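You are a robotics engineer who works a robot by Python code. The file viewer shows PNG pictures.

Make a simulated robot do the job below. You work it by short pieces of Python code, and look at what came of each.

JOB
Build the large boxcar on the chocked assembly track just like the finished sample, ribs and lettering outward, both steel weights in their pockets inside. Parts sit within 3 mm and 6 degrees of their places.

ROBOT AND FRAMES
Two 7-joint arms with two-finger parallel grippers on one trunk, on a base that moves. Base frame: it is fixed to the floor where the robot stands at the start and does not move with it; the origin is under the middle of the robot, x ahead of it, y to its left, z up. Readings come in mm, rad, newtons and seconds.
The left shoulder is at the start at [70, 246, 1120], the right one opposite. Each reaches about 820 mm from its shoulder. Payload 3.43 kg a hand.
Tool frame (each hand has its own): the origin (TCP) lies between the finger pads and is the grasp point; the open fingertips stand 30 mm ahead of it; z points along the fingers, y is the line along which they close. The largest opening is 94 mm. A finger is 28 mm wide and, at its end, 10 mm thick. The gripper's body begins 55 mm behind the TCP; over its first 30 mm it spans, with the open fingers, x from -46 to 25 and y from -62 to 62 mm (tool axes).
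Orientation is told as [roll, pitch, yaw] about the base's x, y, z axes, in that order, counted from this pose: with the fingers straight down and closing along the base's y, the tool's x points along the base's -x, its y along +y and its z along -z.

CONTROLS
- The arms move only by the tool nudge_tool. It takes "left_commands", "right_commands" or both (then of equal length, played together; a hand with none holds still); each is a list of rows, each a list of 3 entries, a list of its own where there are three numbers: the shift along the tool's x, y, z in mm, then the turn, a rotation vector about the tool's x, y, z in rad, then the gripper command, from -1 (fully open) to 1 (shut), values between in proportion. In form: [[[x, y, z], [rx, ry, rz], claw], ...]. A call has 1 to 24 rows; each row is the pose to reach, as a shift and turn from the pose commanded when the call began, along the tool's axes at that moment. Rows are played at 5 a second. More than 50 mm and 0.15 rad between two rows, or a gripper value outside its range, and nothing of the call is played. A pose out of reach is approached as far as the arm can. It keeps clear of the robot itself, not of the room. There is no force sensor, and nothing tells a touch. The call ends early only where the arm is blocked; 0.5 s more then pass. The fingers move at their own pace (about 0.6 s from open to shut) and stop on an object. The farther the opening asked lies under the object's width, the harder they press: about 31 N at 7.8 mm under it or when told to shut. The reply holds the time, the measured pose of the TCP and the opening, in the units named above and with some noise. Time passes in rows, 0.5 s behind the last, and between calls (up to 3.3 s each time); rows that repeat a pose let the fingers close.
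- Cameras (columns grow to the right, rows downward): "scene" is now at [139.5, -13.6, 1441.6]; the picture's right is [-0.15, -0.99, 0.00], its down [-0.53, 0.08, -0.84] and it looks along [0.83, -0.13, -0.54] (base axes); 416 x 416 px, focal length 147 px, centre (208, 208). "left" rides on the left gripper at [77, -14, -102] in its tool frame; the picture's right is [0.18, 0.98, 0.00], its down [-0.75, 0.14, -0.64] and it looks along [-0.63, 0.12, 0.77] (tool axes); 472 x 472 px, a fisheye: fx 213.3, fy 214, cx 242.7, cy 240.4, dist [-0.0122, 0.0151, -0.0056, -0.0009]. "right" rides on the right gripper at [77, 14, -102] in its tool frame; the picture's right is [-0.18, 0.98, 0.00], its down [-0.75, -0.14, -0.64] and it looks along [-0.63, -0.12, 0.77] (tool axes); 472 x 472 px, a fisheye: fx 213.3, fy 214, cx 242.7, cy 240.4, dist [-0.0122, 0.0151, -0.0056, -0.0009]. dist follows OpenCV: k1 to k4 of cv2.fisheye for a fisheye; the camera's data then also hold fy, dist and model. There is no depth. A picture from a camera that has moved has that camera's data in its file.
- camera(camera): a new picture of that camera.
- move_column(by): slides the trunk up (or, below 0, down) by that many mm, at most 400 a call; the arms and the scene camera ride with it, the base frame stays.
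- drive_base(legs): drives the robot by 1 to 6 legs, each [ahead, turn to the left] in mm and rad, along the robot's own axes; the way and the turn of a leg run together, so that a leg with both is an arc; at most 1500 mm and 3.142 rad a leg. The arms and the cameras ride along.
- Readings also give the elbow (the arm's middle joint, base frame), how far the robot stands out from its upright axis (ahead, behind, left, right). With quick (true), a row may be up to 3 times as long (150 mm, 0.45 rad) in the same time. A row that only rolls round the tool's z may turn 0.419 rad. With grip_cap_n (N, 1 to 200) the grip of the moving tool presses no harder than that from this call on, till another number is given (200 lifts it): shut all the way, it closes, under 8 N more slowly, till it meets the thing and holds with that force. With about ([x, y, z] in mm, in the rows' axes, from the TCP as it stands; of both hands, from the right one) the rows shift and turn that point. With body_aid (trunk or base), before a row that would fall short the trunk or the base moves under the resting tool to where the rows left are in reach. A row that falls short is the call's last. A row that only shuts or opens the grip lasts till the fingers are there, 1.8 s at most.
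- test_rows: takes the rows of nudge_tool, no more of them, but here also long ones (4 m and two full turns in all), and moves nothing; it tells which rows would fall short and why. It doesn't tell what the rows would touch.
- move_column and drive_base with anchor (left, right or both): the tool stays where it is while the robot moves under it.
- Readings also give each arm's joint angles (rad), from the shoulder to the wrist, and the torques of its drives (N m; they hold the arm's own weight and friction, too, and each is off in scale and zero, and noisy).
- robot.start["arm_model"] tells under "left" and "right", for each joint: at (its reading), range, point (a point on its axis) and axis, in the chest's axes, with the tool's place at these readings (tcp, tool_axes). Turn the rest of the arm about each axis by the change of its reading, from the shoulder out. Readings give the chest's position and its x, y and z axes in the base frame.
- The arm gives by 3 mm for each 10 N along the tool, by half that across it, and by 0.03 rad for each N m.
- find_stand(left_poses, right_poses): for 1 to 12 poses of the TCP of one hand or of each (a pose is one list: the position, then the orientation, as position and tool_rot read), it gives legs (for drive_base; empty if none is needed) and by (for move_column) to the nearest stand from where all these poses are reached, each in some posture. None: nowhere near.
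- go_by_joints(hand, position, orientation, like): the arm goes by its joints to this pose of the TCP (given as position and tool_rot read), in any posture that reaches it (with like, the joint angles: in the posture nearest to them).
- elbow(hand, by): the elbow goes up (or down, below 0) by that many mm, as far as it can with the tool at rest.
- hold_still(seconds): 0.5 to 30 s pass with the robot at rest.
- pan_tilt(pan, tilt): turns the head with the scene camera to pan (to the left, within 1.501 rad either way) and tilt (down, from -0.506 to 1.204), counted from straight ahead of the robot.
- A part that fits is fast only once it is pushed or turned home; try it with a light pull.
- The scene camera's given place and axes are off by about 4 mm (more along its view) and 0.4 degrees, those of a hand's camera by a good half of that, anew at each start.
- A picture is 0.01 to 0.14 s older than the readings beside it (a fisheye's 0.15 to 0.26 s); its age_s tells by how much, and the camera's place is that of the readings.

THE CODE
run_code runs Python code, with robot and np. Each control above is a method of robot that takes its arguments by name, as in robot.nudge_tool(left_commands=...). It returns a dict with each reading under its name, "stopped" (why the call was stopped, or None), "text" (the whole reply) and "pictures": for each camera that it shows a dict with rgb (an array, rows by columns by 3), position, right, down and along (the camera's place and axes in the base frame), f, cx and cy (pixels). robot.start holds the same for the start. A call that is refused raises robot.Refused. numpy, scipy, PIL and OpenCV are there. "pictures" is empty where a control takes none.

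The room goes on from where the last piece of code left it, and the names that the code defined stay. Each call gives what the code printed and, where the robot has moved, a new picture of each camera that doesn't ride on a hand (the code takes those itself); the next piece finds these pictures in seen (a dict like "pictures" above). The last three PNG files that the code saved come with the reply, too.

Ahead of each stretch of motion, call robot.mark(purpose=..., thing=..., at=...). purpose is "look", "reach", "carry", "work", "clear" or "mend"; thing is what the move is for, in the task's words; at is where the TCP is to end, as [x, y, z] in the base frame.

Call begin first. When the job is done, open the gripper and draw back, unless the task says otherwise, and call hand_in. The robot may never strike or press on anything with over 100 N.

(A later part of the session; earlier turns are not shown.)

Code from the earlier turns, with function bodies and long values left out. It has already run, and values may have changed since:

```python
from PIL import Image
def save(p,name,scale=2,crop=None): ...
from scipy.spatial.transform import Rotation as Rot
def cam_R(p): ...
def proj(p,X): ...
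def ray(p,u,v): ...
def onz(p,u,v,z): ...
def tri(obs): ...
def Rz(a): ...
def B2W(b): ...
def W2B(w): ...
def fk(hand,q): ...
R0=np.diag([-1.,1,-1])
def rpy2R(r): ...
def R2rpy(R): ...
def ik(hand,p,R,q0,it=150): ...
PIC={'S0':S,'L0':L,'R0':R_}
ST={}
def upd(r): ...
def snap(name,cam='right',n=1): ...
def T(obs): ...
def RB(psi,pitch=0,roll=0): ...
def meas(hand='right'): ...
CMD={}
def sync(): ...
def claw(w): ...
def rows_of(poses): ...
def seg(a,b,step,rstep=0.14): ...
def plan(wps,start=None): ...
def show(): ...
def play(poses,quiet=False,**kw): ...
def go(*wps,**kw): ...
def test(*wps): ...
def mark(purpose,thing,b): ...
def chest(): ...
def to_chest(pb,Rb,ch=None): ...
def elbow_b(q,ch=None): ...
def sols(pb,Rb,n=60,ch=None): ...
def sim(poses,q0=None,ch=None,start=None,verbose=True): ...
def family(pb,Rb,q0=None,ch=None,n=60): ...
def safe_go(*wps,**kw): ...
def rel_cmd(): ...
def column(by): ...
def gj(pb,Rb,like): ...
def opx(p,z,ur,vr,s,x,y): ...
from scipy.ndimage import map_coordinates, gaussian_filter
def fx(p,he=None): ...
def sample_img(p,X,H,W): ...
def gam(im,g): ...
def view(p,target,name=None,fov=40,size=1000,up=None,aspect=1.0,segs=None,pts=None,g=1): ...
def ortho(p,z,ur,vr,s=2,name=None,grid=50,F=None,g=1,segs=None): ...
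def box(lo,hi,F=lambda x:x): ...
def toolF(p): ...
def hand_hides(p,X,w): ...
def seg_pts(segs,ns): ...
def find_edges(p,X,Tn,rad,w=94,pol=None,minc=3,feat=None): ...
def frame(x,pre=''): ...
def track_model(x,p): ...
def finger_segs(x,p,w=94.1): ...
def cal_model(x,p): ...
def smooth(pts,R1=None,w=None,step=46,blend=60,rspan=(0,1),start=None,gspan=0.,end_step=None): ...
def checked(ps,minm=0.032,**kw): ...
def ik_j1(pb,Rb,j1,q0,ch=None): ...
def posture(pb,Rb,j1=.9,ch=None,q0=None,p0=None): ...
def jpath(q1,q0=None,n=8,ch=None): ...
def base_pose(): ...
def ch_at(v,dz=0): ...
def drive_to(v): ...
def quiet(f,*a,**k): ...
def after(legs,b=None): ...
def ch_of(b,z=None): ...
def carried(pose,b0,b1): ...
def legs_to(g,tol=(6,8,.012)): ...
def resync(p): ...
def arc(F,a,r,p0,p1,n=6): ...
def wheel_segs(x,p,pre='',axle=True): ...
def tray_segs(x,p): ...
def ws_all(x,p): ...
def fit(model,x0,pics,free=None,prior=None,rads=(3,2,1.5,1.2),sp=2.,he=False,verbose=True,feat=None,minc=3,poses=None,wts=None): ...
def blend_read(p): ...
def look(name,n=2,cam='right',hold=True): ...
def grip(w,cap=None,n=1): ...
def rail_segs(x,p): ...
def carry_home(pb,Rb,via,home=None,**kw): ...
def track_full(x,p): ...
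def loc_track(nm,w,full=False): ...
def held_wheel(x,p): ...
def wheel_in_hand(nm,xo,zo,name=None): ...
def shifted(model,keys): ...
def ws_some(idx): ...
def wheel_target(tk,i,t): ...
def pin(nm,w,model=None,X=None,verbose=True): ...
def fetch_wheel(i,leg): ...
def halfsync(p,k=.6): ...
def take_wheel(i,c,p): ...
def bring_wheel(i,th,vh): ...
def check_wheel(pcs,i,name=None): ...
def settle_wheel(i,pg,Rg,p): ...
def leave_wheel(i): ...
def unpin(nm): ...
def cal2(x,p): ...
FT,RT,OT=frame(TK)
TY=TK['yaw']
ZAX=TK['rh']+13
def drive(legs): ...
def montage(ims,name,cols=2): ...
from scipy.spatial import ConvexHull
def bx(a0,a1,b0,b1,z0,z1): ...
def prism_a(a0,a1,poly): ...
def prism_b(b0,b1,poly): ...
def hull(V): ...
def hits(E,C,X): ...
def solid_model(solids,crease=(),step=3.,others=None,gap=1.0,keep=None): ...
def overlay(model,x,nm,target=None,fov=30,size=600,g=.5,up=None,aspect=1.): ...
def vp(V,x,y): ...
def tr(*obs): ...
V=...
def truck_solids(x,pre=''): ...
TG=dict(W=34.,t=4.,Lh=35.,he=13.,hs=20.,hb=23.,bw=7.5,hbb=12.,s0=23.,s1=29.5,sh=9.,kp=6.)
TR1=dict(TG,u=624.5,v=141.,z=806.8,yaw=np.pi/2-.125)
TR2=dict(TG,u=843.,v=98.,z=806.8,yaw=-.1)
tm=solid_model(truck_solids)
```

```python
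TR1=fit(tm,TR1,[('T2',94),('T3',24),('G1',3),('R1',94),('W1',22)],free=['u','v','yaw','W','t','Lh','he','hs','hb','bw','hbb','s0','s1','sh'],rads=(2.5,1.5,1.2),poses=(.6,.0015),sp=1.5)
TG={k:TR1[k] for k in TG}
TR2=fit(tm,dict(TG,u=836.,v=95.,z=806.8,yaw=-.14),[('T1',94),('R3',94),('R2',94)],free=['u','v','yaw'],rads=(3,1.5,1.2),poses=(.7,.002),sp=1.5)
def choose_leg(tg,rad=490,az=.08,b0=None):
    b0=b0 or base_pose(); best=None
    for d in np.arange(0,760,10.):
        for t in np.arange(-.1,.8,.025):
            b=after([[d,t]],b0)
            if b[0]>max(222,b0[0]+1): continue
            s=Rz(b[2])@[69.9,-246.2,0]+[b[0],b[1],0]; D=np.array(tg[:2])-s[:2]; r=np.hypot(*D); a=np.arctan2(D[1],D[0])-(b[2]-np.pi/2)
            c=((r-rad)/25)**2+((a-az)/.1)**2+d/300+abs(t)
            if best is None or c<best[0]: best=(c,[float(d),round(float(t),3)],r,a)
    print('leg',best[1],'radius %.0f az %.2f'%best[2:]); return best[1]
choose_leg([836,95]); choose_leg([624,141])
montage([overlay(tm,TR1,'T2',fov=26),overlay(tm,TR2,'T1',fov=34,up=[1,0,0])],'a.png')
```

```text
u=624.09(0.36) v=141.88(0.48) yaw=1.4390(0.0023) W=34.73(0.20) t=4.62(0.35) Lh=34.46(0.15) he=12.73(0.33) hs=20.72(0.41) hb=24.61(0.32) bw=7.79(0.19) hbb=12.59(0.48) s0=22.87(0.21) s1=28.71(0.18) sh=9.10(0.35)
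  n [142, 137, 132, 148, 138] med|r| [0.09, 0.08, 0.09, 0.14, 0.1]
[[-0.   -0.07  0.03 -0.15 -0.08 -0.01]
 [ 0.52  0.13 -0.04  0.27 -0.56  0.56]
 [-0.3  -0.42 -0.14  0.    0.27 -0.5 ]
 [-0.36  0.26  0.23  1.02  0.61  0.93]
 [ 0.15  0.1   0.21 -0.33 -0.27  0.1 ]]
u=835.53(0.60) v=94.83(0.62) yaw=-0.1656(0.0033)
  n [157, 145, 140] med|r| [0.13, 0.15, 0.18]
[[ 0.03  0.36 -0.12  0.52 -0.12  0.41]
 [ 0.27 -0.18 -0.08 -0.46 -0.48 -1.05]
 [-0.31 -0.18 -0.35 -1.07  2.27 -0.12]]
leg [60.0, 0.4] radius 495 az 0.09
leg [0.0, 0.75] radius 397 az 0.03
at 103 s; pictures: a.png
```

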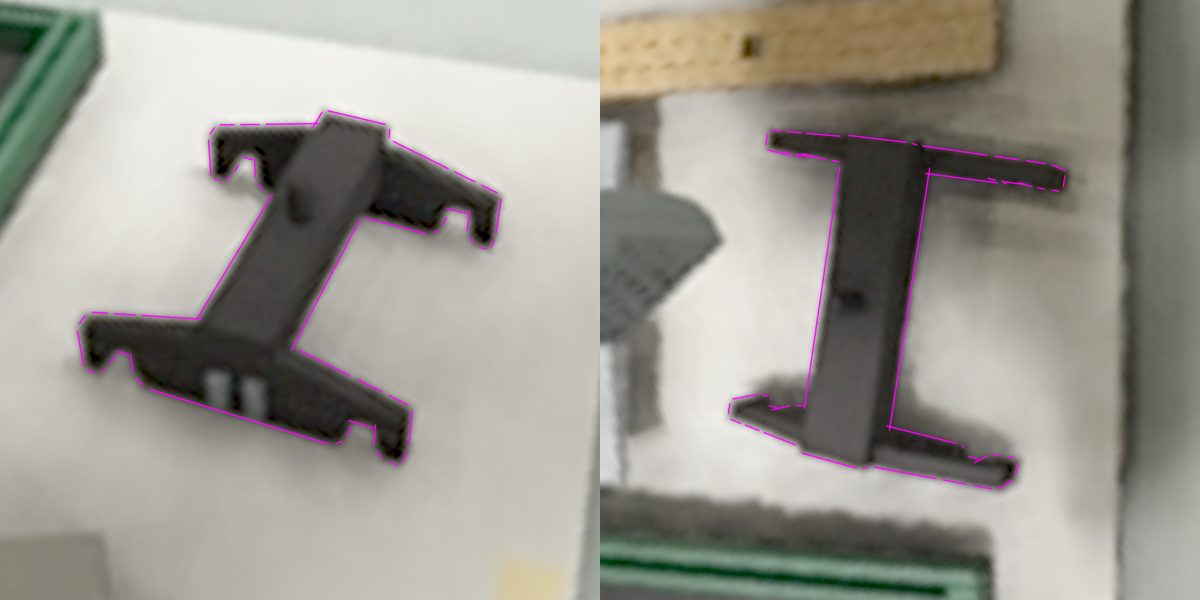

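```python
def fetch_truck(TR,leg,psi,nm,via):
    g=np.array([TR['u'],TR['v'],TR['z']+40.5]); mark('reach','truck frame',g)
    drive([leg])
    checked(smooth(via+[g+[0,0,35]],RB(psi),w=32,rspan=(0,.85),end_step=15,blend=40))
    p=look(nm); x=fit(tm,TR,[(nm,32)],free=['u','v','z','yaw'],prior={'z':.7},rads=(3,1.5,1.2),sp=1.5)
    Image.fromarray(overlay(tm,x,nm,fov=45,size=800,up=-p['Rt'][:,0])['rgb']).save('a.png')
    return x,p
x,p=fetch_truck(TR2,[60,.4],TR2['yaw'],'K2',[])
```

```text
base [202.909, -302.739, 1.981] planned [202.851, -303.703, 1.98] legs [[60.0, 0.4]] tcp [853.89  33.34 910.3 ]
t 106.8 tcp [833.87  93.7  882.5 ] err [-1.66 -1.13  0.2 ] rot err(mrad) [-5.43 -2.13 -1.44] open 31.8 q [-0.04  2.04  1.71  1.41  0.04 -0.74  0.95] chest [ 203.17 -303.1  1221.5 ]
K2 tcp [834.63  94.21 882.14] rpy [  -3.93    1.07 -166.02] off cmd [-0.89 -0.61 -0.16] [-3.7   1.7  -0.45] blend [-0.7  -0.3   0.86] w 31.8
u=836.18(0.17) v=92.78(0.13) z=806.81(0.46) yaw=-0.1725(0.0043)
  n [104] med|r| [0.18]
at 107 s; pictures: scene, a.png
```

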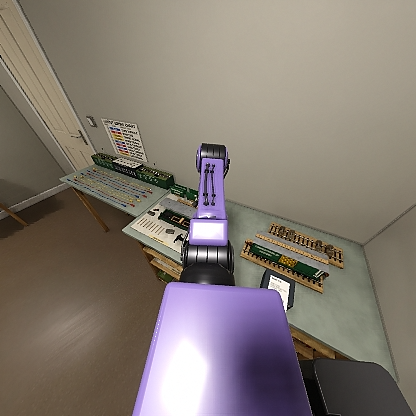

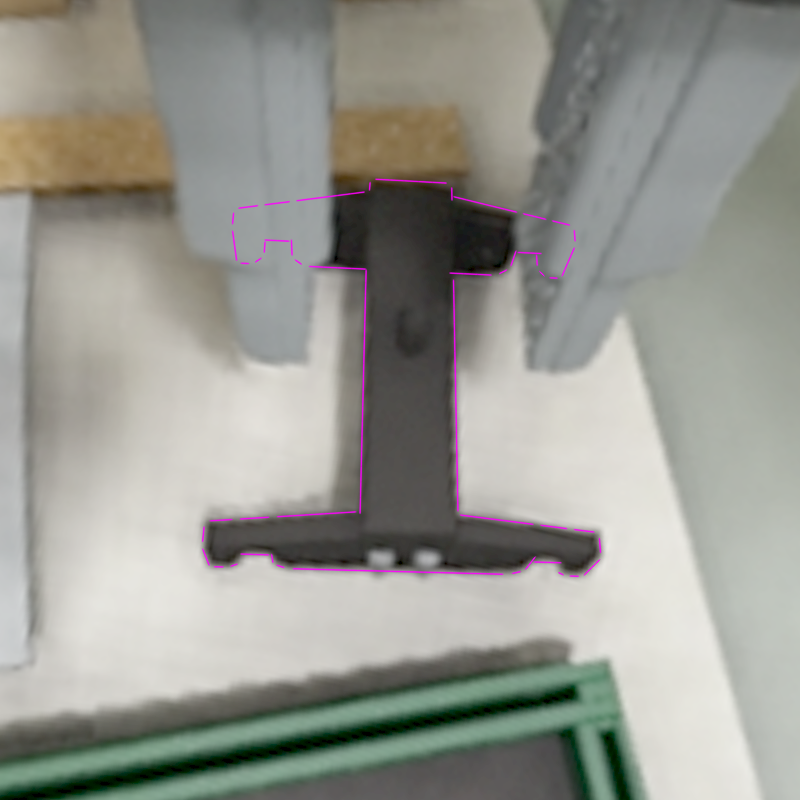

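```python
def rel_tool(x,p):
    F,R,o=frame(x); return p['Rt'].T@(o-p['pt']),p['Rt'].T@R
def from_tool(x,p,rel):
    o=p['pt']+p['Rt']@rel[0]; R=p['Rt']@rel[1]; yaw=np.arctan2(R[1,0],R[0,0]); rv=Rot.from_matrix(Rz(-yaw)@R).as_rotvec()
    return dict(x,u=o[0],v=o[1],z=o[2],yaw=yaw,rx=rv[0],ry=rv[1])
def tcp_for(rel,o,R):
    Rt=R@rel[1].T; return np.array(o)-Rt@rel[0],Rt
def take_truck(x,p,psi,nm):
    halfsync(p); g=np.array([x['u'],x['v'],x['z']+40.5]); Rg=RB(psi)
    checked(smooth([g],Rg,step=20,end_step=8)+[(g,Rg,1.)]*3)
    p=look(nm,hold=False); x=fit(tm,x,[(nm,p['w'])],free=['u','v','z','yaw'],prior={'z':.5},rads=(3,1.5,1.2),sp=1.5)
    rel=rel_tool(x,p); print('in tool',rel[0],Rot.from_matrix(rel[1]@R0.T).as_rotvec())
    Image.fromarray(overlay(tm,x,nm,fov=45,size=800,up=-p['Rt'][:,0])['rgb']).save('a.png')
    return rel
rel=take_truck(x,p,x['yaw'],'K2g')
```

```text
t 109.1 tcp [836.31  91.89 847.5 ] err [ 0.13 -0.89  0.19] rot err(mrad) [ 3.13  0.47 -1.55] open 14.9 q [-0.04  1.94  1.71  1.34  0.02 -0.69  0.94] chest [ 203.26 -302.98 1221.5 ]
K2g tcp [836.67  92.8  847.38] rpy [   4.31    0.99 -172.9 ] off cmd [0.48 0.02 0.07] [ 4.42  0.24 -0.45] blend [-0.35 -0.91  0.72] w 14.9
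u=837.04(0.17) v=92.57(0.22) z=807.24(0.39) yaw=-0.1705(0.0045)
  n [64] med|r| [0.21]
in tool [-0.45 -0.34 40.14] [ 0. -0. -0.]
at 109 s; pictures: scene, a.png
```

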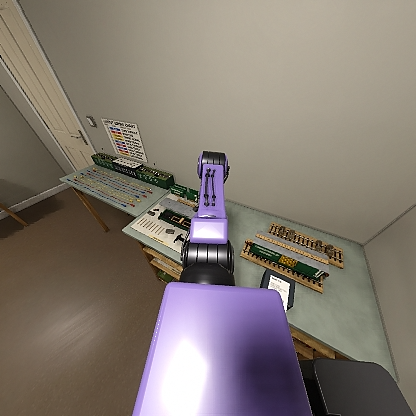

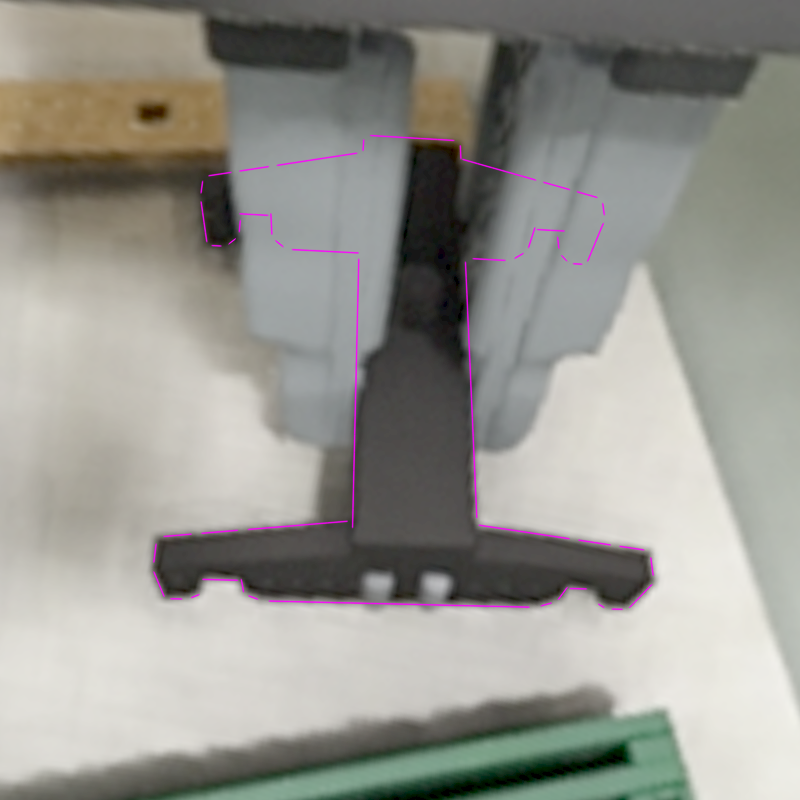

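```python
TB=[-95.05,95.05]; ZTR=ZAX+2-TG['sh']
def bring_truck(i,rel,nm,lift=75,via=[]):
    pg,Rg=tcp_for(rel,FT([0,TB[i],ZTR]),Rz(TY)); mark('carry','truck frame',pg)
    carry_home([pg[0]-3,pg[1]+10,925],Rg,[CMD['p']+[0,0,lift]]+via,rspan=(.3,1),blend=40)
    checked(smooth([pg+[0,0,26]],Rg,end_step=10))
    look(nm); p=pin(nm,15)
    x=fit(tm,from_tool(TG,p,rel),[(nm,15)],free=['u','v','z','yaw'],prior={'z':.3},rads=(2,1.2),sp=1.5); r2=rel_tool(x,p); print('in tool',r2[0],Rot.from_matrix(r2[1]@R0.T).as_rotvec()*1000)
    print('to go',pg-p['pt'],Rot.from_matrix(Rg@p['Rt'].T).as_rotvec()*1000)
    view(p,p['pt']+[-15,0,-50],'a.png',50,900,up=[1,0,0],g=.6,aspect=.8)
    return pg,Rg,p
pg,Rg,p=bring_truck(0,rel,'Q1')
check_wheel([('P4d',22),('Q1',15)],3)
```

```text
carry pose [ 928.48 -193.35  925.  ] [0.   0.   0.33]
t 111.3 tcp [ 929.16 -191.9   925.2 ] err [0.68 1.45 0.2 ] rot err(mrad) [ 2.89 -3.23  5.55] open 14.9 q [ 0.82  2.3   0.72  1.25  0.11 -0.93 -0.11] chest [ 203.53 -302.22 1221.  ]
base [217.285, -366.215, 1.572] planned [216.398, -364.855, 1.566] legs [[-64.399, -0.415]] tcp [ 926.64 -553.67  924.3 ]
t 114.3 tcp [ 927.44 -565.92  892.4 ] err [0.55 1.05 0.4 ] rot err(mrad) [ 0.27 -5.03  8.39] open 14.9 q [ 0.97  2.25  0.59  1.16  0.11 -0.92 -0.14] chest [ 217.54 -364.75 1220.8 ]
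Q1 tcp [ 927.16 -566.43  892.06] rpy [  0.89  -1.67 -77.34] off cmd [0.27 0.53 0.06] [-3.63 -2.37  9.05] blend [0.79 0.5  0.54] w 14.9
u=934.91(0.06) v=-473.33(0.06) z=812.40(0.10) yaw=-0.0823(0.0006)
  n [671] med|r| [0.13]
u=927.75(0.15) v=-565.90(0.25) z=851.91(0.28) yaw=-0.0773(0.0054)
  n [59] med|r| [0.32]
in tool [-0.36 -0.35 40.02] [ 4.32 -0.99 -1.74]
to go [ -0.45  -1.42 -25.94] [ 3.63  2.37 -7.37]
u=945.52(0.11) v=-351.95(0.11) z=832.90(0.17) yaw=-0.0835(0.0058) ry=0.0005(0.0074)
  n [106, 119] med|r| [0.23, 0.14]
wheel 3 off [ 0.11 -0.36 -0.05] yaw off 0.000
at 115 s; pictures: scene, a.png
```

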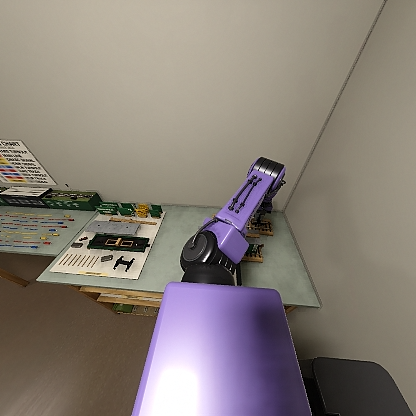

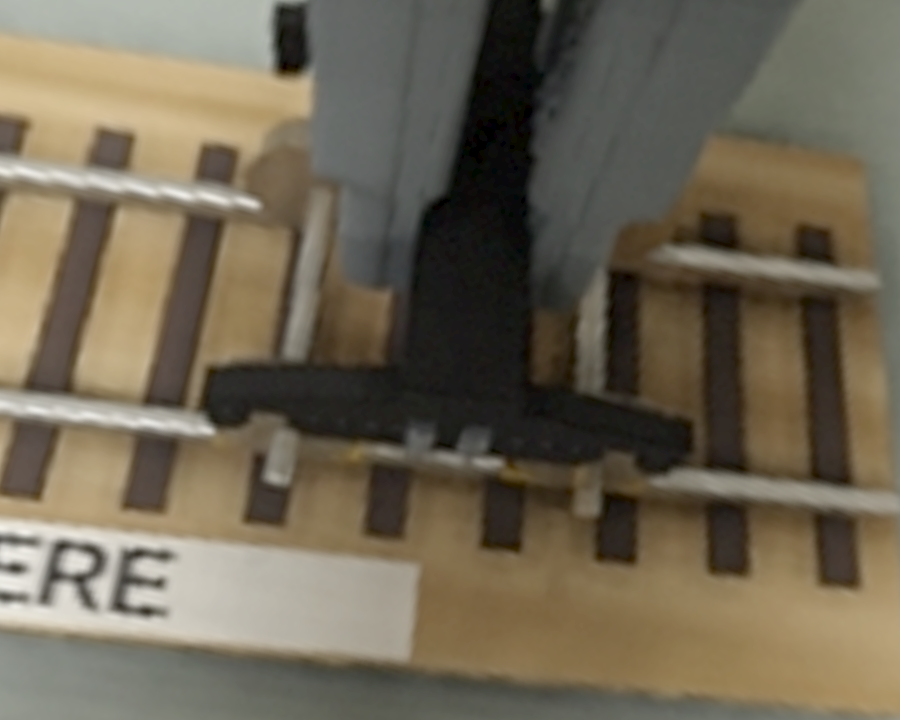

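```python
def seat_truck(pg,Rg,p,nm):
    halfsync(p,.85)
    play([(pg+[0,0,z],Rg,1.) for z in(19,12,7,3,0)])
    look(nm); p=pin(nm,15); print('to go',pg-p['pt'],Rot.from_matrix(Rg@p['Rt'].T).as_rotvec()*1000)
    view(p,p['pt']+[-25,0,-35],'a.png',45,900,up=[1,0,0],g=.55,aspect=.7)
    return p
p=seat_truck(pg,Rg,p,'Q1c')
```

```text
t 116.2 tcp [ 926.95 -566.61  866.8 ] err [0.06 0.35 0.8 ] rot err(mrad) [-2.39 -0.79  1.39] open 14.9 q [ 1.07  2.22  0.5   1.1   0.11 -0.89 -0.15] chest [ 218.   -365.08 1220.8 ]
Q1c tcp [ 926.97 -567.14  866.7 ] rpy [  3.92  -2.14 -84.69] off cmd [ 0.08 -0.18  0.71] [-0.66 -3.09  1.69] blend [-0.03  0.63  0.7 ] w 14.9
u=935.22(0.06) v=-471.94(0.06) z=812.20(0.09) yaw=-0.0824(0.0007)
  n [578] med|r| [0.12]
to go [ 0.04  0.68 -0.79] [ 0.66  3.08 -0.06]
at 117 s; pictures: scene, a.png
```

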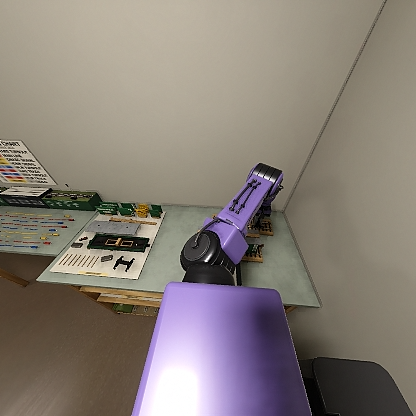

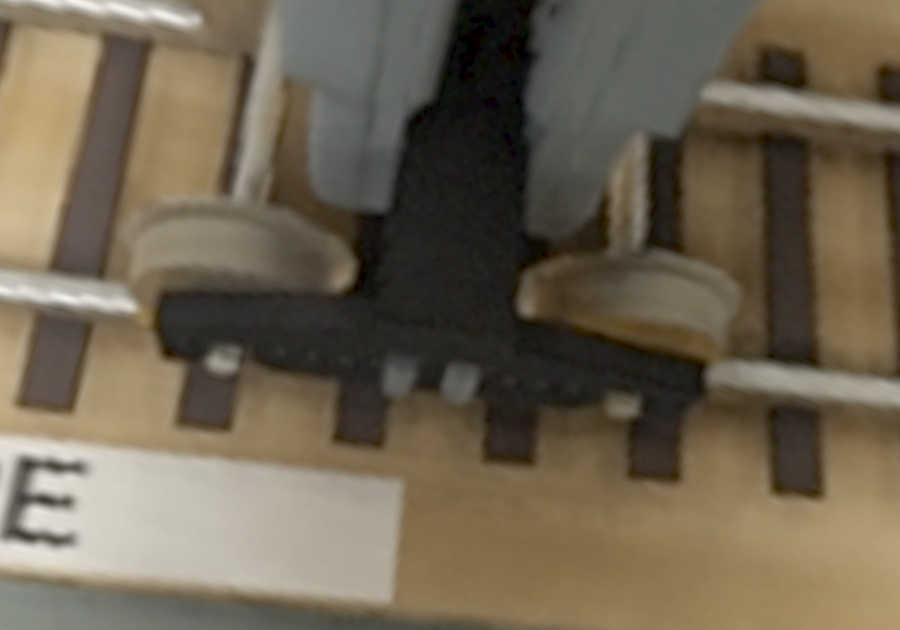

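```python
def leave_truck(i,nm):
    p0=CMD['p'].copy(); mark('clear','truck frame',p0+[0,55,58]); st=(p0,CMD['R'],claw(24))
    checked([st]*2+smooth([p0+[0,0,32],p0+[0,55,58]],step=25,blend=10,start=st))
    look(nm); pin(nm,24,verbose=False)
def check_truck(i,pcs,name=None):
    c=FT([0,TB[i],ZTR]); x=fit(tm,dict(TG,u=c[0],v=c[1],z=c[2],yaw=TY),pcs,free=['u','v','z','yaw'],prior={'z':2.},rads=(2.5,1.5,1.2),sp=1.5,feat=lambda im:np.minimum(im.max(-1),90))
    print('truck',i,'off',RT.T@(np.array([x['u'],x['v'],x['z']])-c),'yaw off %.3f'%(x['yaw']-TY))
    if name: Image.fromarray(overlay(tm,x,pcs[-1][0],fov=40,size=800,up=[1,0,0])['rgb']).save(name)
    return x
leave_truck(0,'Q1d'); check_truck(0,[('Q1d',24)],'a.png')
b=after([[0,.7]]); st=carried((CMD['p'],CMD['R'],-1),base_pose(),b); print(st[0],R2rpy(st[1]))
o=sim(smooth([[650,120,915],[624,142,850]],RB(TR1['yaw']),start=st,rspan=(0,.85)),start=st,ch=ch_of(b))
```

```text
t 119.2 tcp [ 926.69 -511.34  923.3 ] err [-0.2   0.62 -0.7 ] rot err(mrad) [-3.56 -2.7   1.38] open 24.2 q [ 0.69  2.28  0.83  1.36  0.11 -0.86 -0.06] chest [ 217.8  -365.11 1220.7 ]
Q1d tcp [ 928.14 -511.1   924.11] rpy [  3.36  -0.8  -86.66] off cmd [1.25 0.87 0.11] [-1.1  -1.7  -0.28] blend [0.01 0.11 0.99] w 24.2
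u=927.42(0.29) v=-567.26(0.42) z=826.77(0.94) yaw=-0.0841(0.0048)
  n [94] med|r| [0.14]
truck 0 off [ 0.14 -0.08  0.92] yaw off -0.000
[854.81 -20.59 924.  ] [0.   0.   0.61]
sim end q [ 0.08  2.11  1.69  1.81 -0.42 -0.41 -0.08] elbow [ 566.15   12.51 1344.33] min elbow z 1344 max err 0.0 min margin 0.24
at 120 s; pictures: scene, a.png
```

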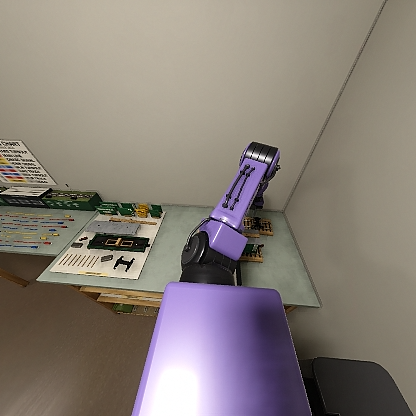

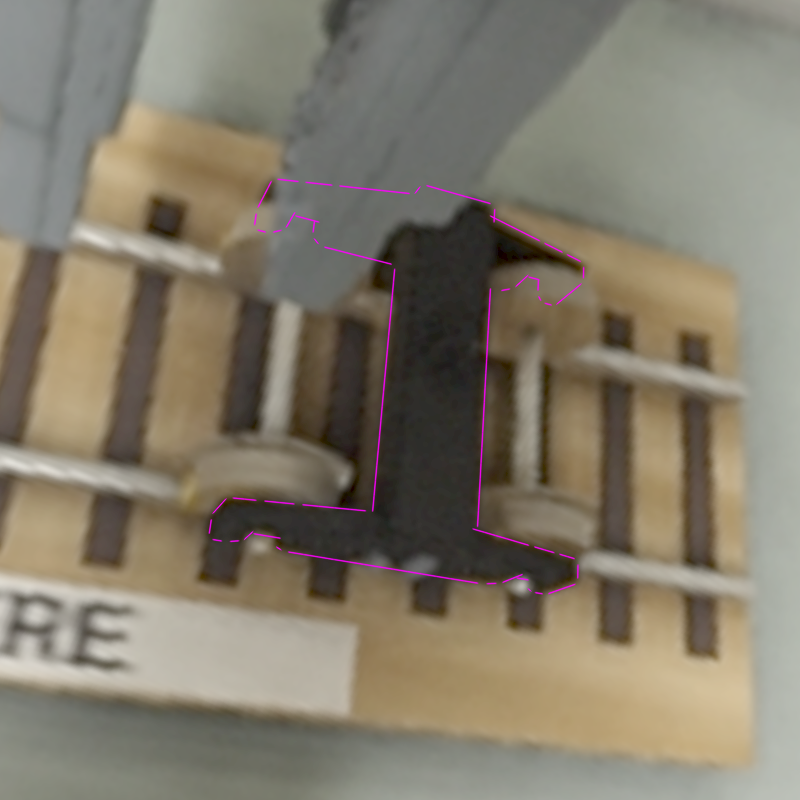

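```python
x,p=fetch_truck(TR1,[0,.7],TR1['yaw'],'K1',[[655,120,920]])
assert abs(x['u']-TR1['u'])<3 and abs(x['v']-TR1['v'])<3
rel=take_truck(x,p,x['yaw'],'K1g')
assert 12<ST['right_gripper_width']<17
pg,Rg,p=bring_truck(1,rel,'Q2')
check_truck(0,[('Q1d',24),('Q2',15)])
```

```text
base [216.06, -365.007, 2.271] planned [217.786, -365.011, 2.272] legs [[0.0, 0.7]] tcp [855.64 -19.34 924.  ]
t 124.5 tcp [624.39 140.34 880.8 ] err [ 0.3  -1.54 -1.5 ] rot err(mrad) [ 0.6  -3.1   2.02] open 32.1 q [ 0.11  2.2   1.68  1.85 -0.41 -0.47 -0.07] chest [ 216.26 -364.97 1220.8 ]
K1 tcp [623.78 141.33 880.93] rpy [  -1.92   -0.47 1441.  ] off cmd [-0.31 -0.55 -1.37] [ 0.22 -1.96  2.02] blend [ 0.32 -1.04  0.27] w 32.1
u=622.46(0.20) v=141.04(0.34) z=807.03(0.55) yaw=1.4859(0.0095)
  n [51] med|r| [0.49]
STOPPED stopped in row 4 (right hand): the arm was blocked; the commanded pose is now the measured one
t: 126.8
left_position: [-303.9, -38.2, 1154.4]
left_tool_rot: [0.0, -0.001, 2.099]
left_gripper_width: 94.1
left_joint angles: [2.513, 0.45, 0.564, 1.559, -0.258, -1.504, 0.96]
left_joint torques: [13.97, -1.7, 5.03, -5.17, 0.05, -0.01, 0.01]
left_elbow: [-283.7, -362.3, 1424.9]
right_position: [640.3, 34.1, 861.0]
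right_tool_rot: [0.005, -0.001, 1.305]
right_gripper_width: 0.0
right_joint angles: [0.122, 2.142, 1.667, 1.815, -0.431, -0.452, -0.098]
right_joint torques: [0.56, 17.78, 0.54, -1.49, -0.05, -0.01, -0.09]
right_elbow: [563.3, -92.4, 1353.2]
right joints allow a turn about the tool's z of: [4.189, -3.491]
trunk travel left (down, up): [-802.0, 38.0]
robot x, y, heading: [150.6, -394.8, 2.092]
stands out: [600.0, 272.0, 436.0, 699.0]
chest position: [150.6, -397.7, 1220.3]
chest axes: [[-0.5036, 0.8639, -0.0001], [-0.8639, -0.5036, -0.0007], [-0.0007, -0.0003, 1.0]]
head pan, tilt: [-1.497, 0.75]
stopped in row 4 (right hand): the arm was blocked; the commanded pose is now the measured one
Traceback (most recent call last):
  File "code71", line 4, in <module>
    rel=take_truck(x,p,x['yaw'],'K1g')
  File "code67", line 11, in take_truck
    checked(smooth([g],Rg,step=20,end_step=8)+[(g,Rg,1.)]*3)
    ~~~~~~~^^^^^^^^^^^^^^^^^^^^^^^^^^^^^^^^^^^^^^^^^^^^^^^^^
  File "code29", line 25, in checked
    if not ok: raise RuntimeError('stopped')
               ^^^^^^^^^^^^^^^^^^^^^^^^^^^^^
RuntimeError: stopped
at 127 s; pictures: scene, a.png
```

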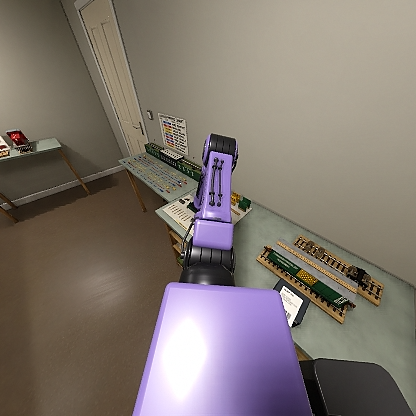

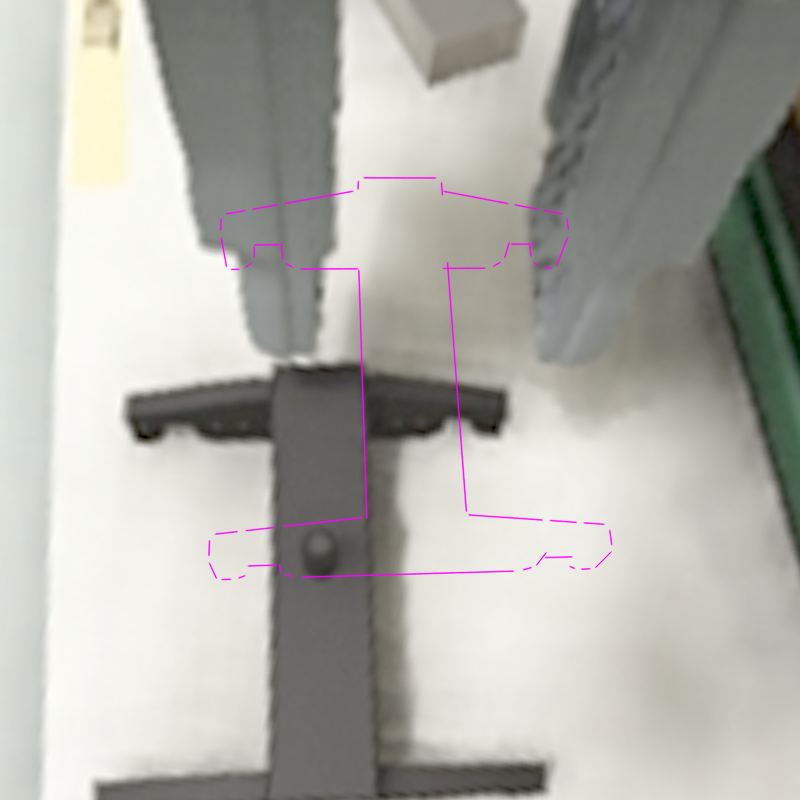

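```python
p=look('K1x',hold=False); save(PIC['K1x'],'a.png',1.8)
ims=[]
for n in('W1','G2','W2','G3','W3','G4','K2','K2g','K1'):
    q=fx(n); ims.append(view(q,[624,130,815],None,np.degrees(2*np.arctan(90/np.linalg.norm(q['position']-[624,130,815]))),400,g=.6,pts=[[624.1,141.9,831.4]]))
montage(ims,'b.png',3)
```

```text
K1x tcp [624.19 142.84 862.88] rpy [   5.14    2.22 1478.56] off cmd [-0.83 -0.34  1.88] [-3.2   0.44  1.56] blend [ 0.83  0.34 -1.28] w 0.0
at 127 s; pictures: a.png, b.png
```

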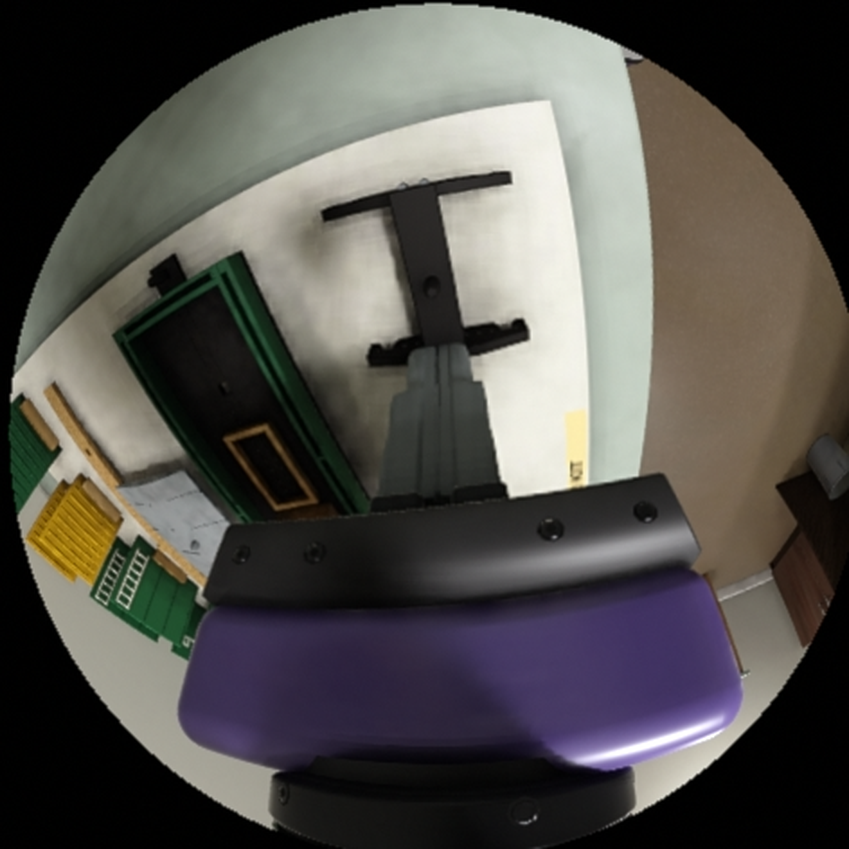

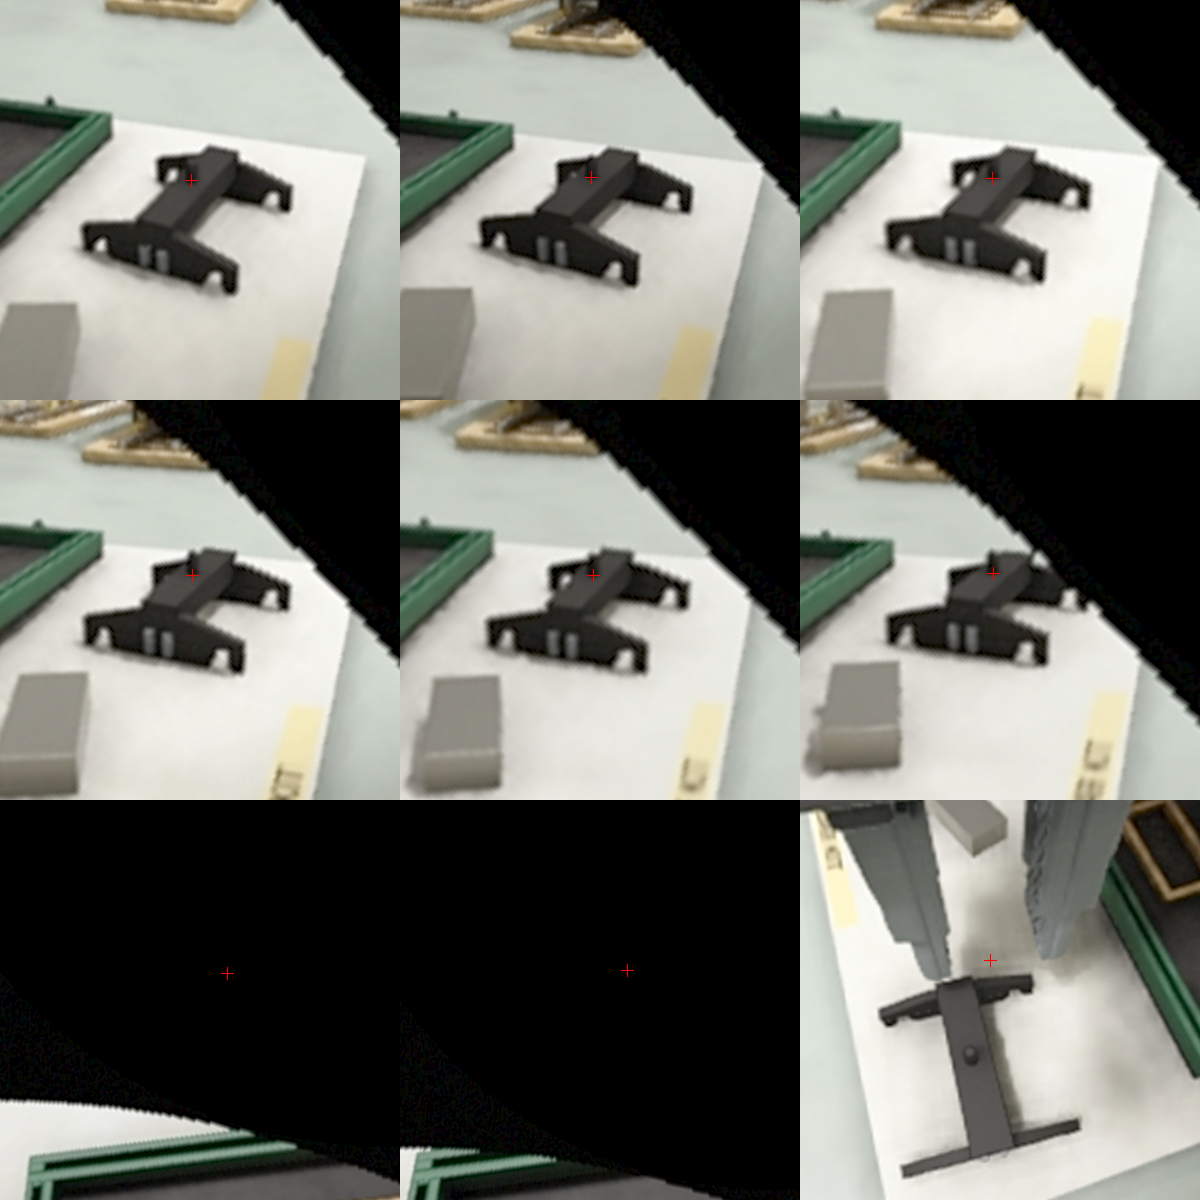

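```python
p=fx('K1x'); k=onz(p,432/1.8,288/1.8,834); print(k)
x=fit(tm,dict(TR1,u=k[0],v=k[1],yaw=1.48),[('K1x',0)],free=['u','v','z','yaw'],prior={'z':.5},rads=(6,3,1.5,1.2),sp=1.5)
g=np.array([x['u'],x['v'],x['z']+40.5]); mark('mend','truck frame',g)
resync(p)
checked(smooth([CMD['p']+[0,0,17],g+[0,0,30]],RB(x['yaw']),w=34,gspan=.15,rspan=(.3,1),step=20,blend=10))
p=look('K1y'); x=fit(tm,x,[('K1y',34)],free=['u','v','z','yaw'],prior={'z':.7},rads=(3,1.5,1.2),sp=1.5)
Image.fromarray(overlay(tm,x,'K1y',fov=45,size=800,up=-p['Rt'][:,0])['rgb']).save('a.png')
```

```text
[618.31 106.2  834.  ]
u=618.17(0.10) v=105.69(0.08) z=806.46(0.29) yaw=1.4905(0.0027)
  n [152] med|r| [0.24]
t 128.0 tcp [618.18 104.85 878.5 ] err [ 0.01 -0.84  1.54] rot err(mrad) [-1.59  5.15 -2.54] open 33.8 q [ 0.16  2.24  1.58  1.97 -0.46 -0.38 -0.15] chest [ 217.29 -365.1  1220.7 ]
K1y tcp [618.77 104.79 879.03] rpy [   4.9     1.01 1486.55] off cmd [ 0.6  -0.9   2.07] [-0.61  4.97 -3.98] blend [-0.38 -0.    0.27] w 33.8
u=618.39(0.29) v=106.51(0.24) z=806.71(0.58) yaw=1.4749(0.0071)
  n [56] med|r| [0.48]
at 129 s; pictures: scene, a.png
```

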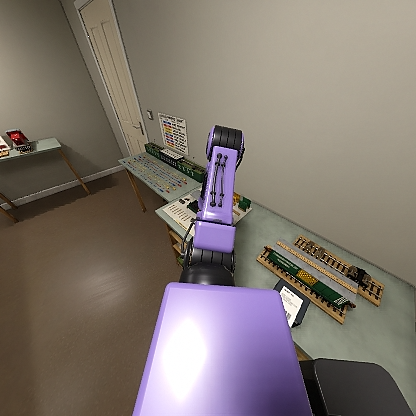

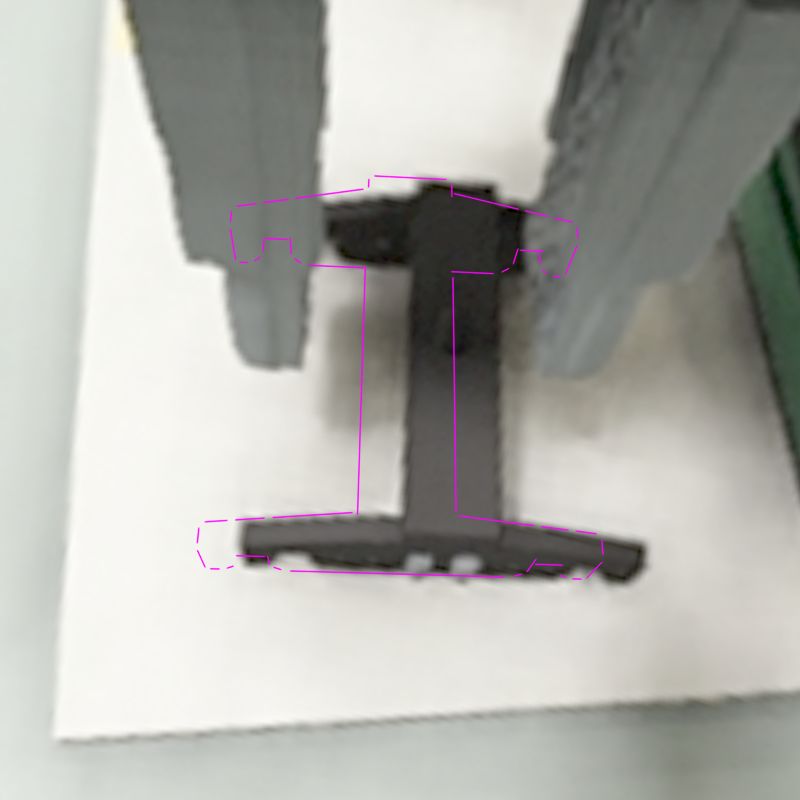

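```python
def search(model,x,nm,w,rng_=20,st=1.5,yaws=(0,),feat=None):
    p=fx(nm); p['name']=nm; im=p['rgb'].astype(float); im=im.mean(-1) if feat is None else feat(im)
    gx=gaussian_filter(im,1.,order=(0,1)); gy=gaussian_filter(im,1.,order=(1,0)); best=None
    for dy in yaws:
        y=dict(x,yaw=x['yaw']+dy); p['x0']=y; sg=model(y,p); X,Tn=seg_pts(sg,[1]*len(sg))
        q=proj(p,X); t=proj(p,X+Tn*.3)-q; t/=np.linalg.norm(t,axis=1,keepdims=True)
        for du in np.arange(-rng_,rng_+.1,st):
            for dv in np.arange(-rng_,rng_+.1,st):
                Y=X+[du,dv,0]; c=proj(p,Y)-.5; g=np.abs(-t[:,1]*map_coordinates(gx,[c[:,1],c[:,0]],order=1)+t[:,0]*map_coordinates(gy,[c[:,1],c[:,0]],order=1))
                s=(np.sqrt(g)*(~hand_hides(p,Y,w) if w is not None else 1)).sum()
                if best is None or s>best[0]: best=(s,du,dv,dy)
    print('search',np.round(best,3)); return dict(x,u=x['u']+best[1],v=x['v']+best[2],yaw=x['yaw']+best[3])
x=search(tm,x,'K1y',34,15,yaws=(-.06,0,.06))
x=fit(tm,x,[('K1y',34)],free=['u','v','z','yaw'],prior={'z':.7},rads=(3,1.5,1.2),sp=1.5)
Image.fromarray(overlay(tm,x,'K1y',fov=45,size=700,up=-p['Rt'][:,0])['rgb']).save('a.png')
```

```text
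search [567.83   7.5   -1.5    0.  ]
u=626.45(0.13) v=105.37(0.18) z=807.12(0.43) yaw=1.4506(0.0041)
  n [107] med|r| [0.19]
at 129 s; pictures: a.png
```

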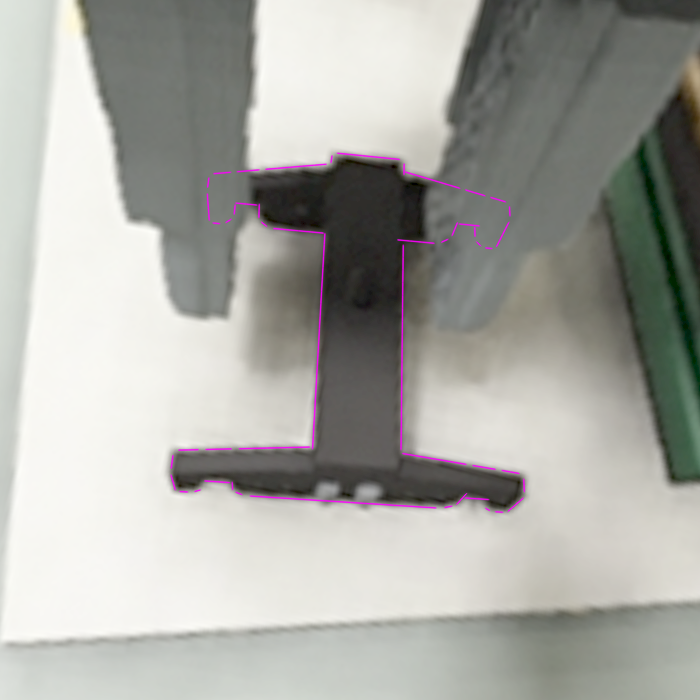

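```python
def take_truck(x,p,psi,nm):
    halfsync(p); g=np.array([x['u'],x['v'],x['z']+40.5]); Rg=RB(psi); mark('reach','truck frame',g)
    checked(smooth([g+[0,0,18],g],Rg,step=14,end_step=8,rspan=(0,.5),blend=6)+[(g,Rg,1.)]*3)
    p=look(nm,hold=False); x=fit(tm,x,[(nm,p['w'])],free=['u','v','z','yaw'],prior={'z':.5},rads=(3,1.5,1.2),sp=1.5)
    rel=rel_tool(x,p); print('in tool',rel[0],Rot.from_matrix(rel[1]@R0.T).as_rotvec()*1000)
    Image.fromarray(overlay(tm,x,nm,fov=45,size=700,up=-p['Rt'][:,0])['rgb']).save('a.png')
    return rel
rel=take_truck(x,p,x['yaw'],'K1g')
```

```text
t 130.4 tcp [627.44 106.46 847.6 ] err [ 0.99  1.09 -0.02] rot err(mrad) [ 4.85 -1.59  1.43] open 14.5 q [ 0.16  2.14  1.56  1.89 -0.47 -0.33 -0.15] chest [ 217.31 -365.2  1220.7 ]
K1g tcp [627.53 106.13 847.48] rpy [   0.83   -4.96 1450.25] off cmd [ 1.08  0.75 -0.14] [ 5.03  0.23 -0.32] blend [-0.09  0.33  0.72] w 14.5
u=627.58(0.17) v=104.66(0.15) z=807.28(0.39) yaw=1.4503(0.0042)
  n [65] med|r| [0.14]
in tool [ 1.65 -0.26 40.2 ] [ 0.83  4.97 -0.05]
at 130 s; pictures: scene, a.png
```

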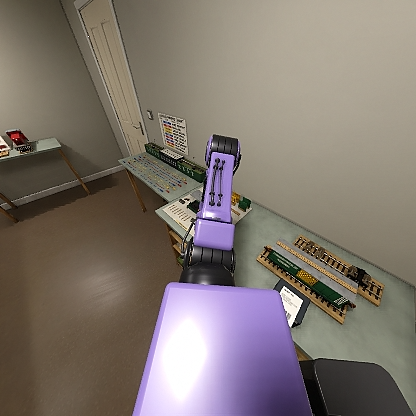

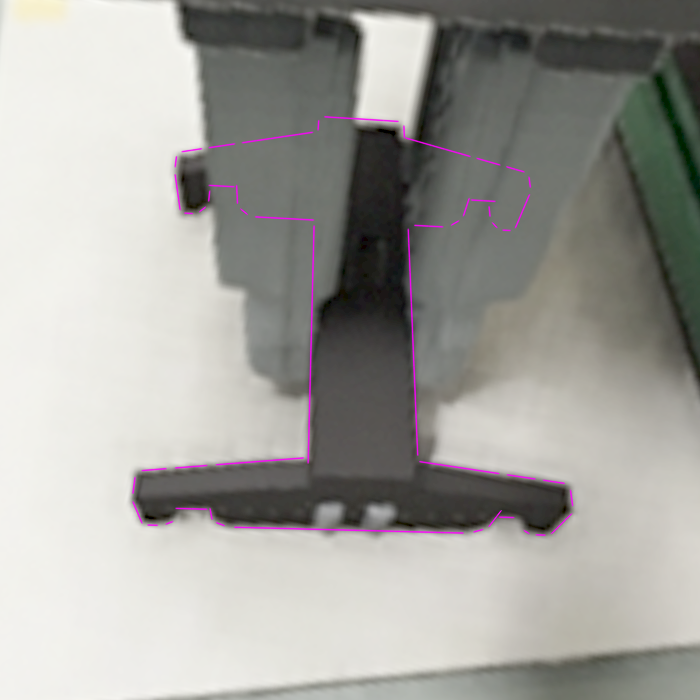

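```python
pg,Rg,p=bring_truck(1,rel,'Q2')
check_truck(0,[('Q1d',24),('Q2',15)]);
```

```text
carry pose [771.91 102.84 925.  ] [ 0.   -0.    0.62]
t 132.6 tcp [772.96 105.45 923.9 ] err [ 1.04  2.61 -1.1 ] rot err(mrad) [ 6.33 -1.65  6.51] open 14.5 q [ 0.34  2.21  1.28  1.51  0.03 -0.76  0.24] chest [ 217.69 -365.03 1220.7 ]
base [217.504, -364.553, 1.561] planned [217.36, -364.124, 1.566] legs [[0.982, -0.705]] tcp [ 943.88 -371.33  923.9 ]
t 136.4 tcp [ 944.36 -375.82  892.1 ] err [-0.34  1.82  0.04] rot err(mrad) [ 4.74 -5.44  5.09] open 14.5 q [ 0.4   2.12  1.22  1.46  0.03 -0.71  0.2 ] chest [ 216.84 -364.26 1221.7 ]
Q2 tcp [ 945.32 -375.48  892.95] rpy [  4.59  -9.89 -76.  ] off cmd [0.62 2.15 0.89] [ 3.35 -5.21  8.08] blend [-0.76 -0.3  -0.05] w 14.5
u=936.08(0.07) v=-473.12(0.07) z=813.09(0.11) yaw=-0.0818(0.0007)
  n [647] med|r| [0.12]
u=943.36(0.14) v=-374.81(0.18) z=851.99(0.28) yaw=-0.0765(0.0051)
  n [63] med|r| [0.24]
in tool [ 1.75 -0.27 40.14] [ 0.82  4.97 -1.69]
to go [ -0.02  -2.8  -26.09] [-3.35  5.22 -5.85]
u=927.62(0.14) v=-567.60(0.22) z=825.99(0.29) yaw=-0.0853(0.0038)
  n [94, 113] med|r| [0.16, 0.28]
truck 0 off [ 0.37 -0.41  0.14] yaw off -0.001
at 137 s; pictures: scene, a.png
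```

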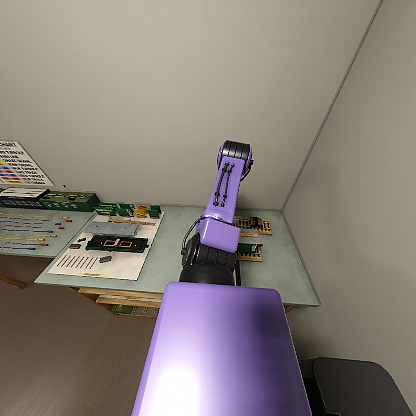

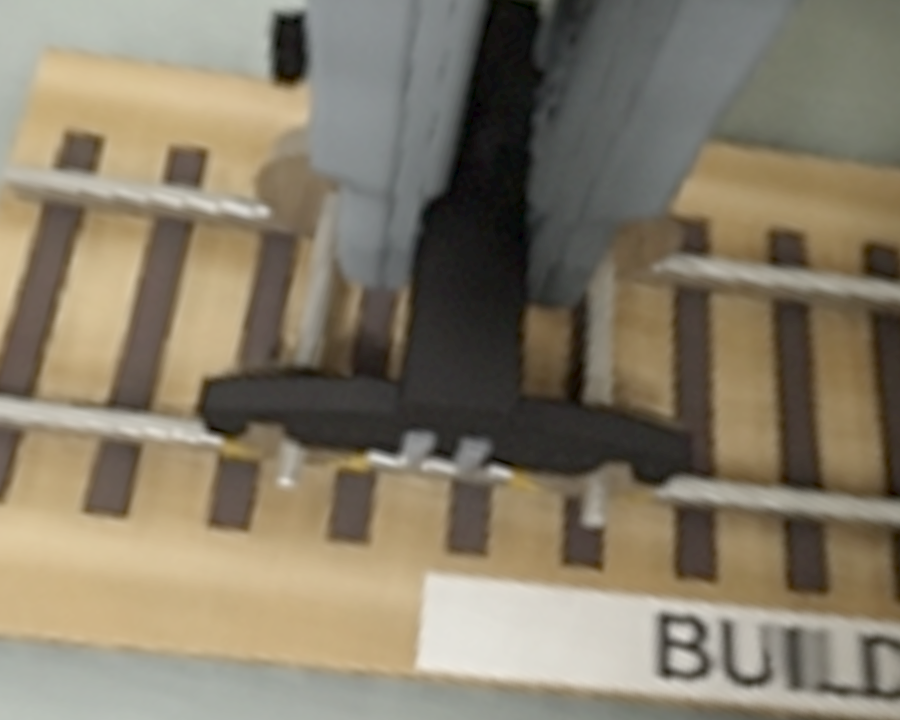

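```python
p=seat_truck(pg,Rg,p,'Q2c')
```

```text
t 138.3 tcp [ 945.65 -377.42  866.2 ] err [0.95 0.21 0.14] rot err(mrad) [ 0.74 -5.12 -0.94] open 14.5 q [ 0.45  2.05  1.16  1.4   0.05 -0.69  0.17] chest [ 215.43 -364.91 1221.8 ]
Q2c tcp [ 945.39 -377.33  866.98] rpy [  4.27  -6.75 -84.51] off cmd [0.69 0.31 0.92] [ 3.28 -2.07 -0.44] blend [ 0.26 -0.09 -0.28] w 14.5
u=935.35(0.06) v=-471.21(0.06) z=811.59(0.09) yaw=-0.0821(0.0006)
  n [632] med|r| [0.1]
to go [-0.77  0.96 -1.61] [-3.28  2.07  2.29]
at 139 s; pictures: scene, a.png
```

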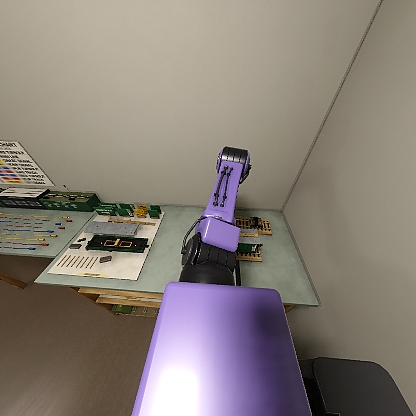

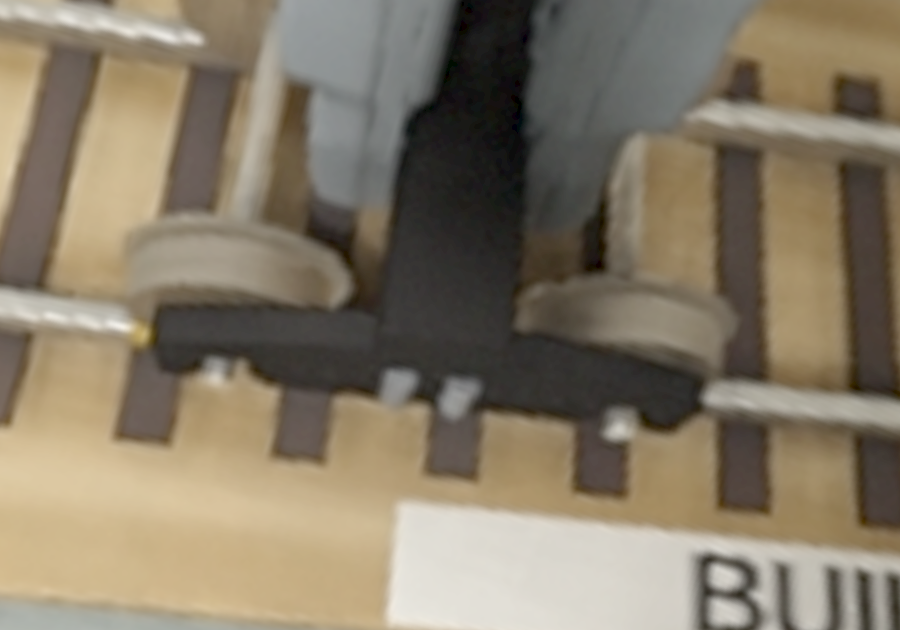

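```python
leave_truck(1,'Q2d'); check_truck(1,[('Q2d',24)])
V=[view(fx('T2'),[735,270,815],None,60,1200,g=.6,up=[1,0,0],aspect=.45),view(fx('T1'),[735,130,815],None,55,1200,g=.6,up=[0,0,1],aspect=.45)]
montage(V,'a.png',1)
V2=[view(fx('K1x'),[735,130,815],None,75,1200,g=.6,aspect=.5),view(fx('L1'),[740,215,815],None,56,1200,g=.6,up=[1,0,0],aspect=.35)]
montage(V2,'b.png',1)
```

```text
t 140.9 tcp [ 946.18 -325.56  922.5 ] err [ 1.49 -2.93 -1.56] rot err(mrad) [-1.08 -2.95 -0.95] open 24.0 q [ 0.26  2.19  1.43  1.52 -0.03 -0.76  0.37] chest [ 216.   -365.22 1221.7 ]
Q2d tcp [ 946.64 -324.68  923.25] rpy [  3.53  -5.92 -85.06] off cmd [ 1.94 -2.05 -0.8 ] [ 2.61 -1.18 -0.99] blend [-0.01 -0.5   0.05] w 24.0
u=944.75(0.28) v=-377.59(0.38) z=826.38(0.91) yaw=-0.0916(0.0053)
  n [89] med|r| [0.18]
truck 1 off [1.49 0.27 0.53] yaw off -0.008
at 141 s; pictures: scene, a.png, b.png
```

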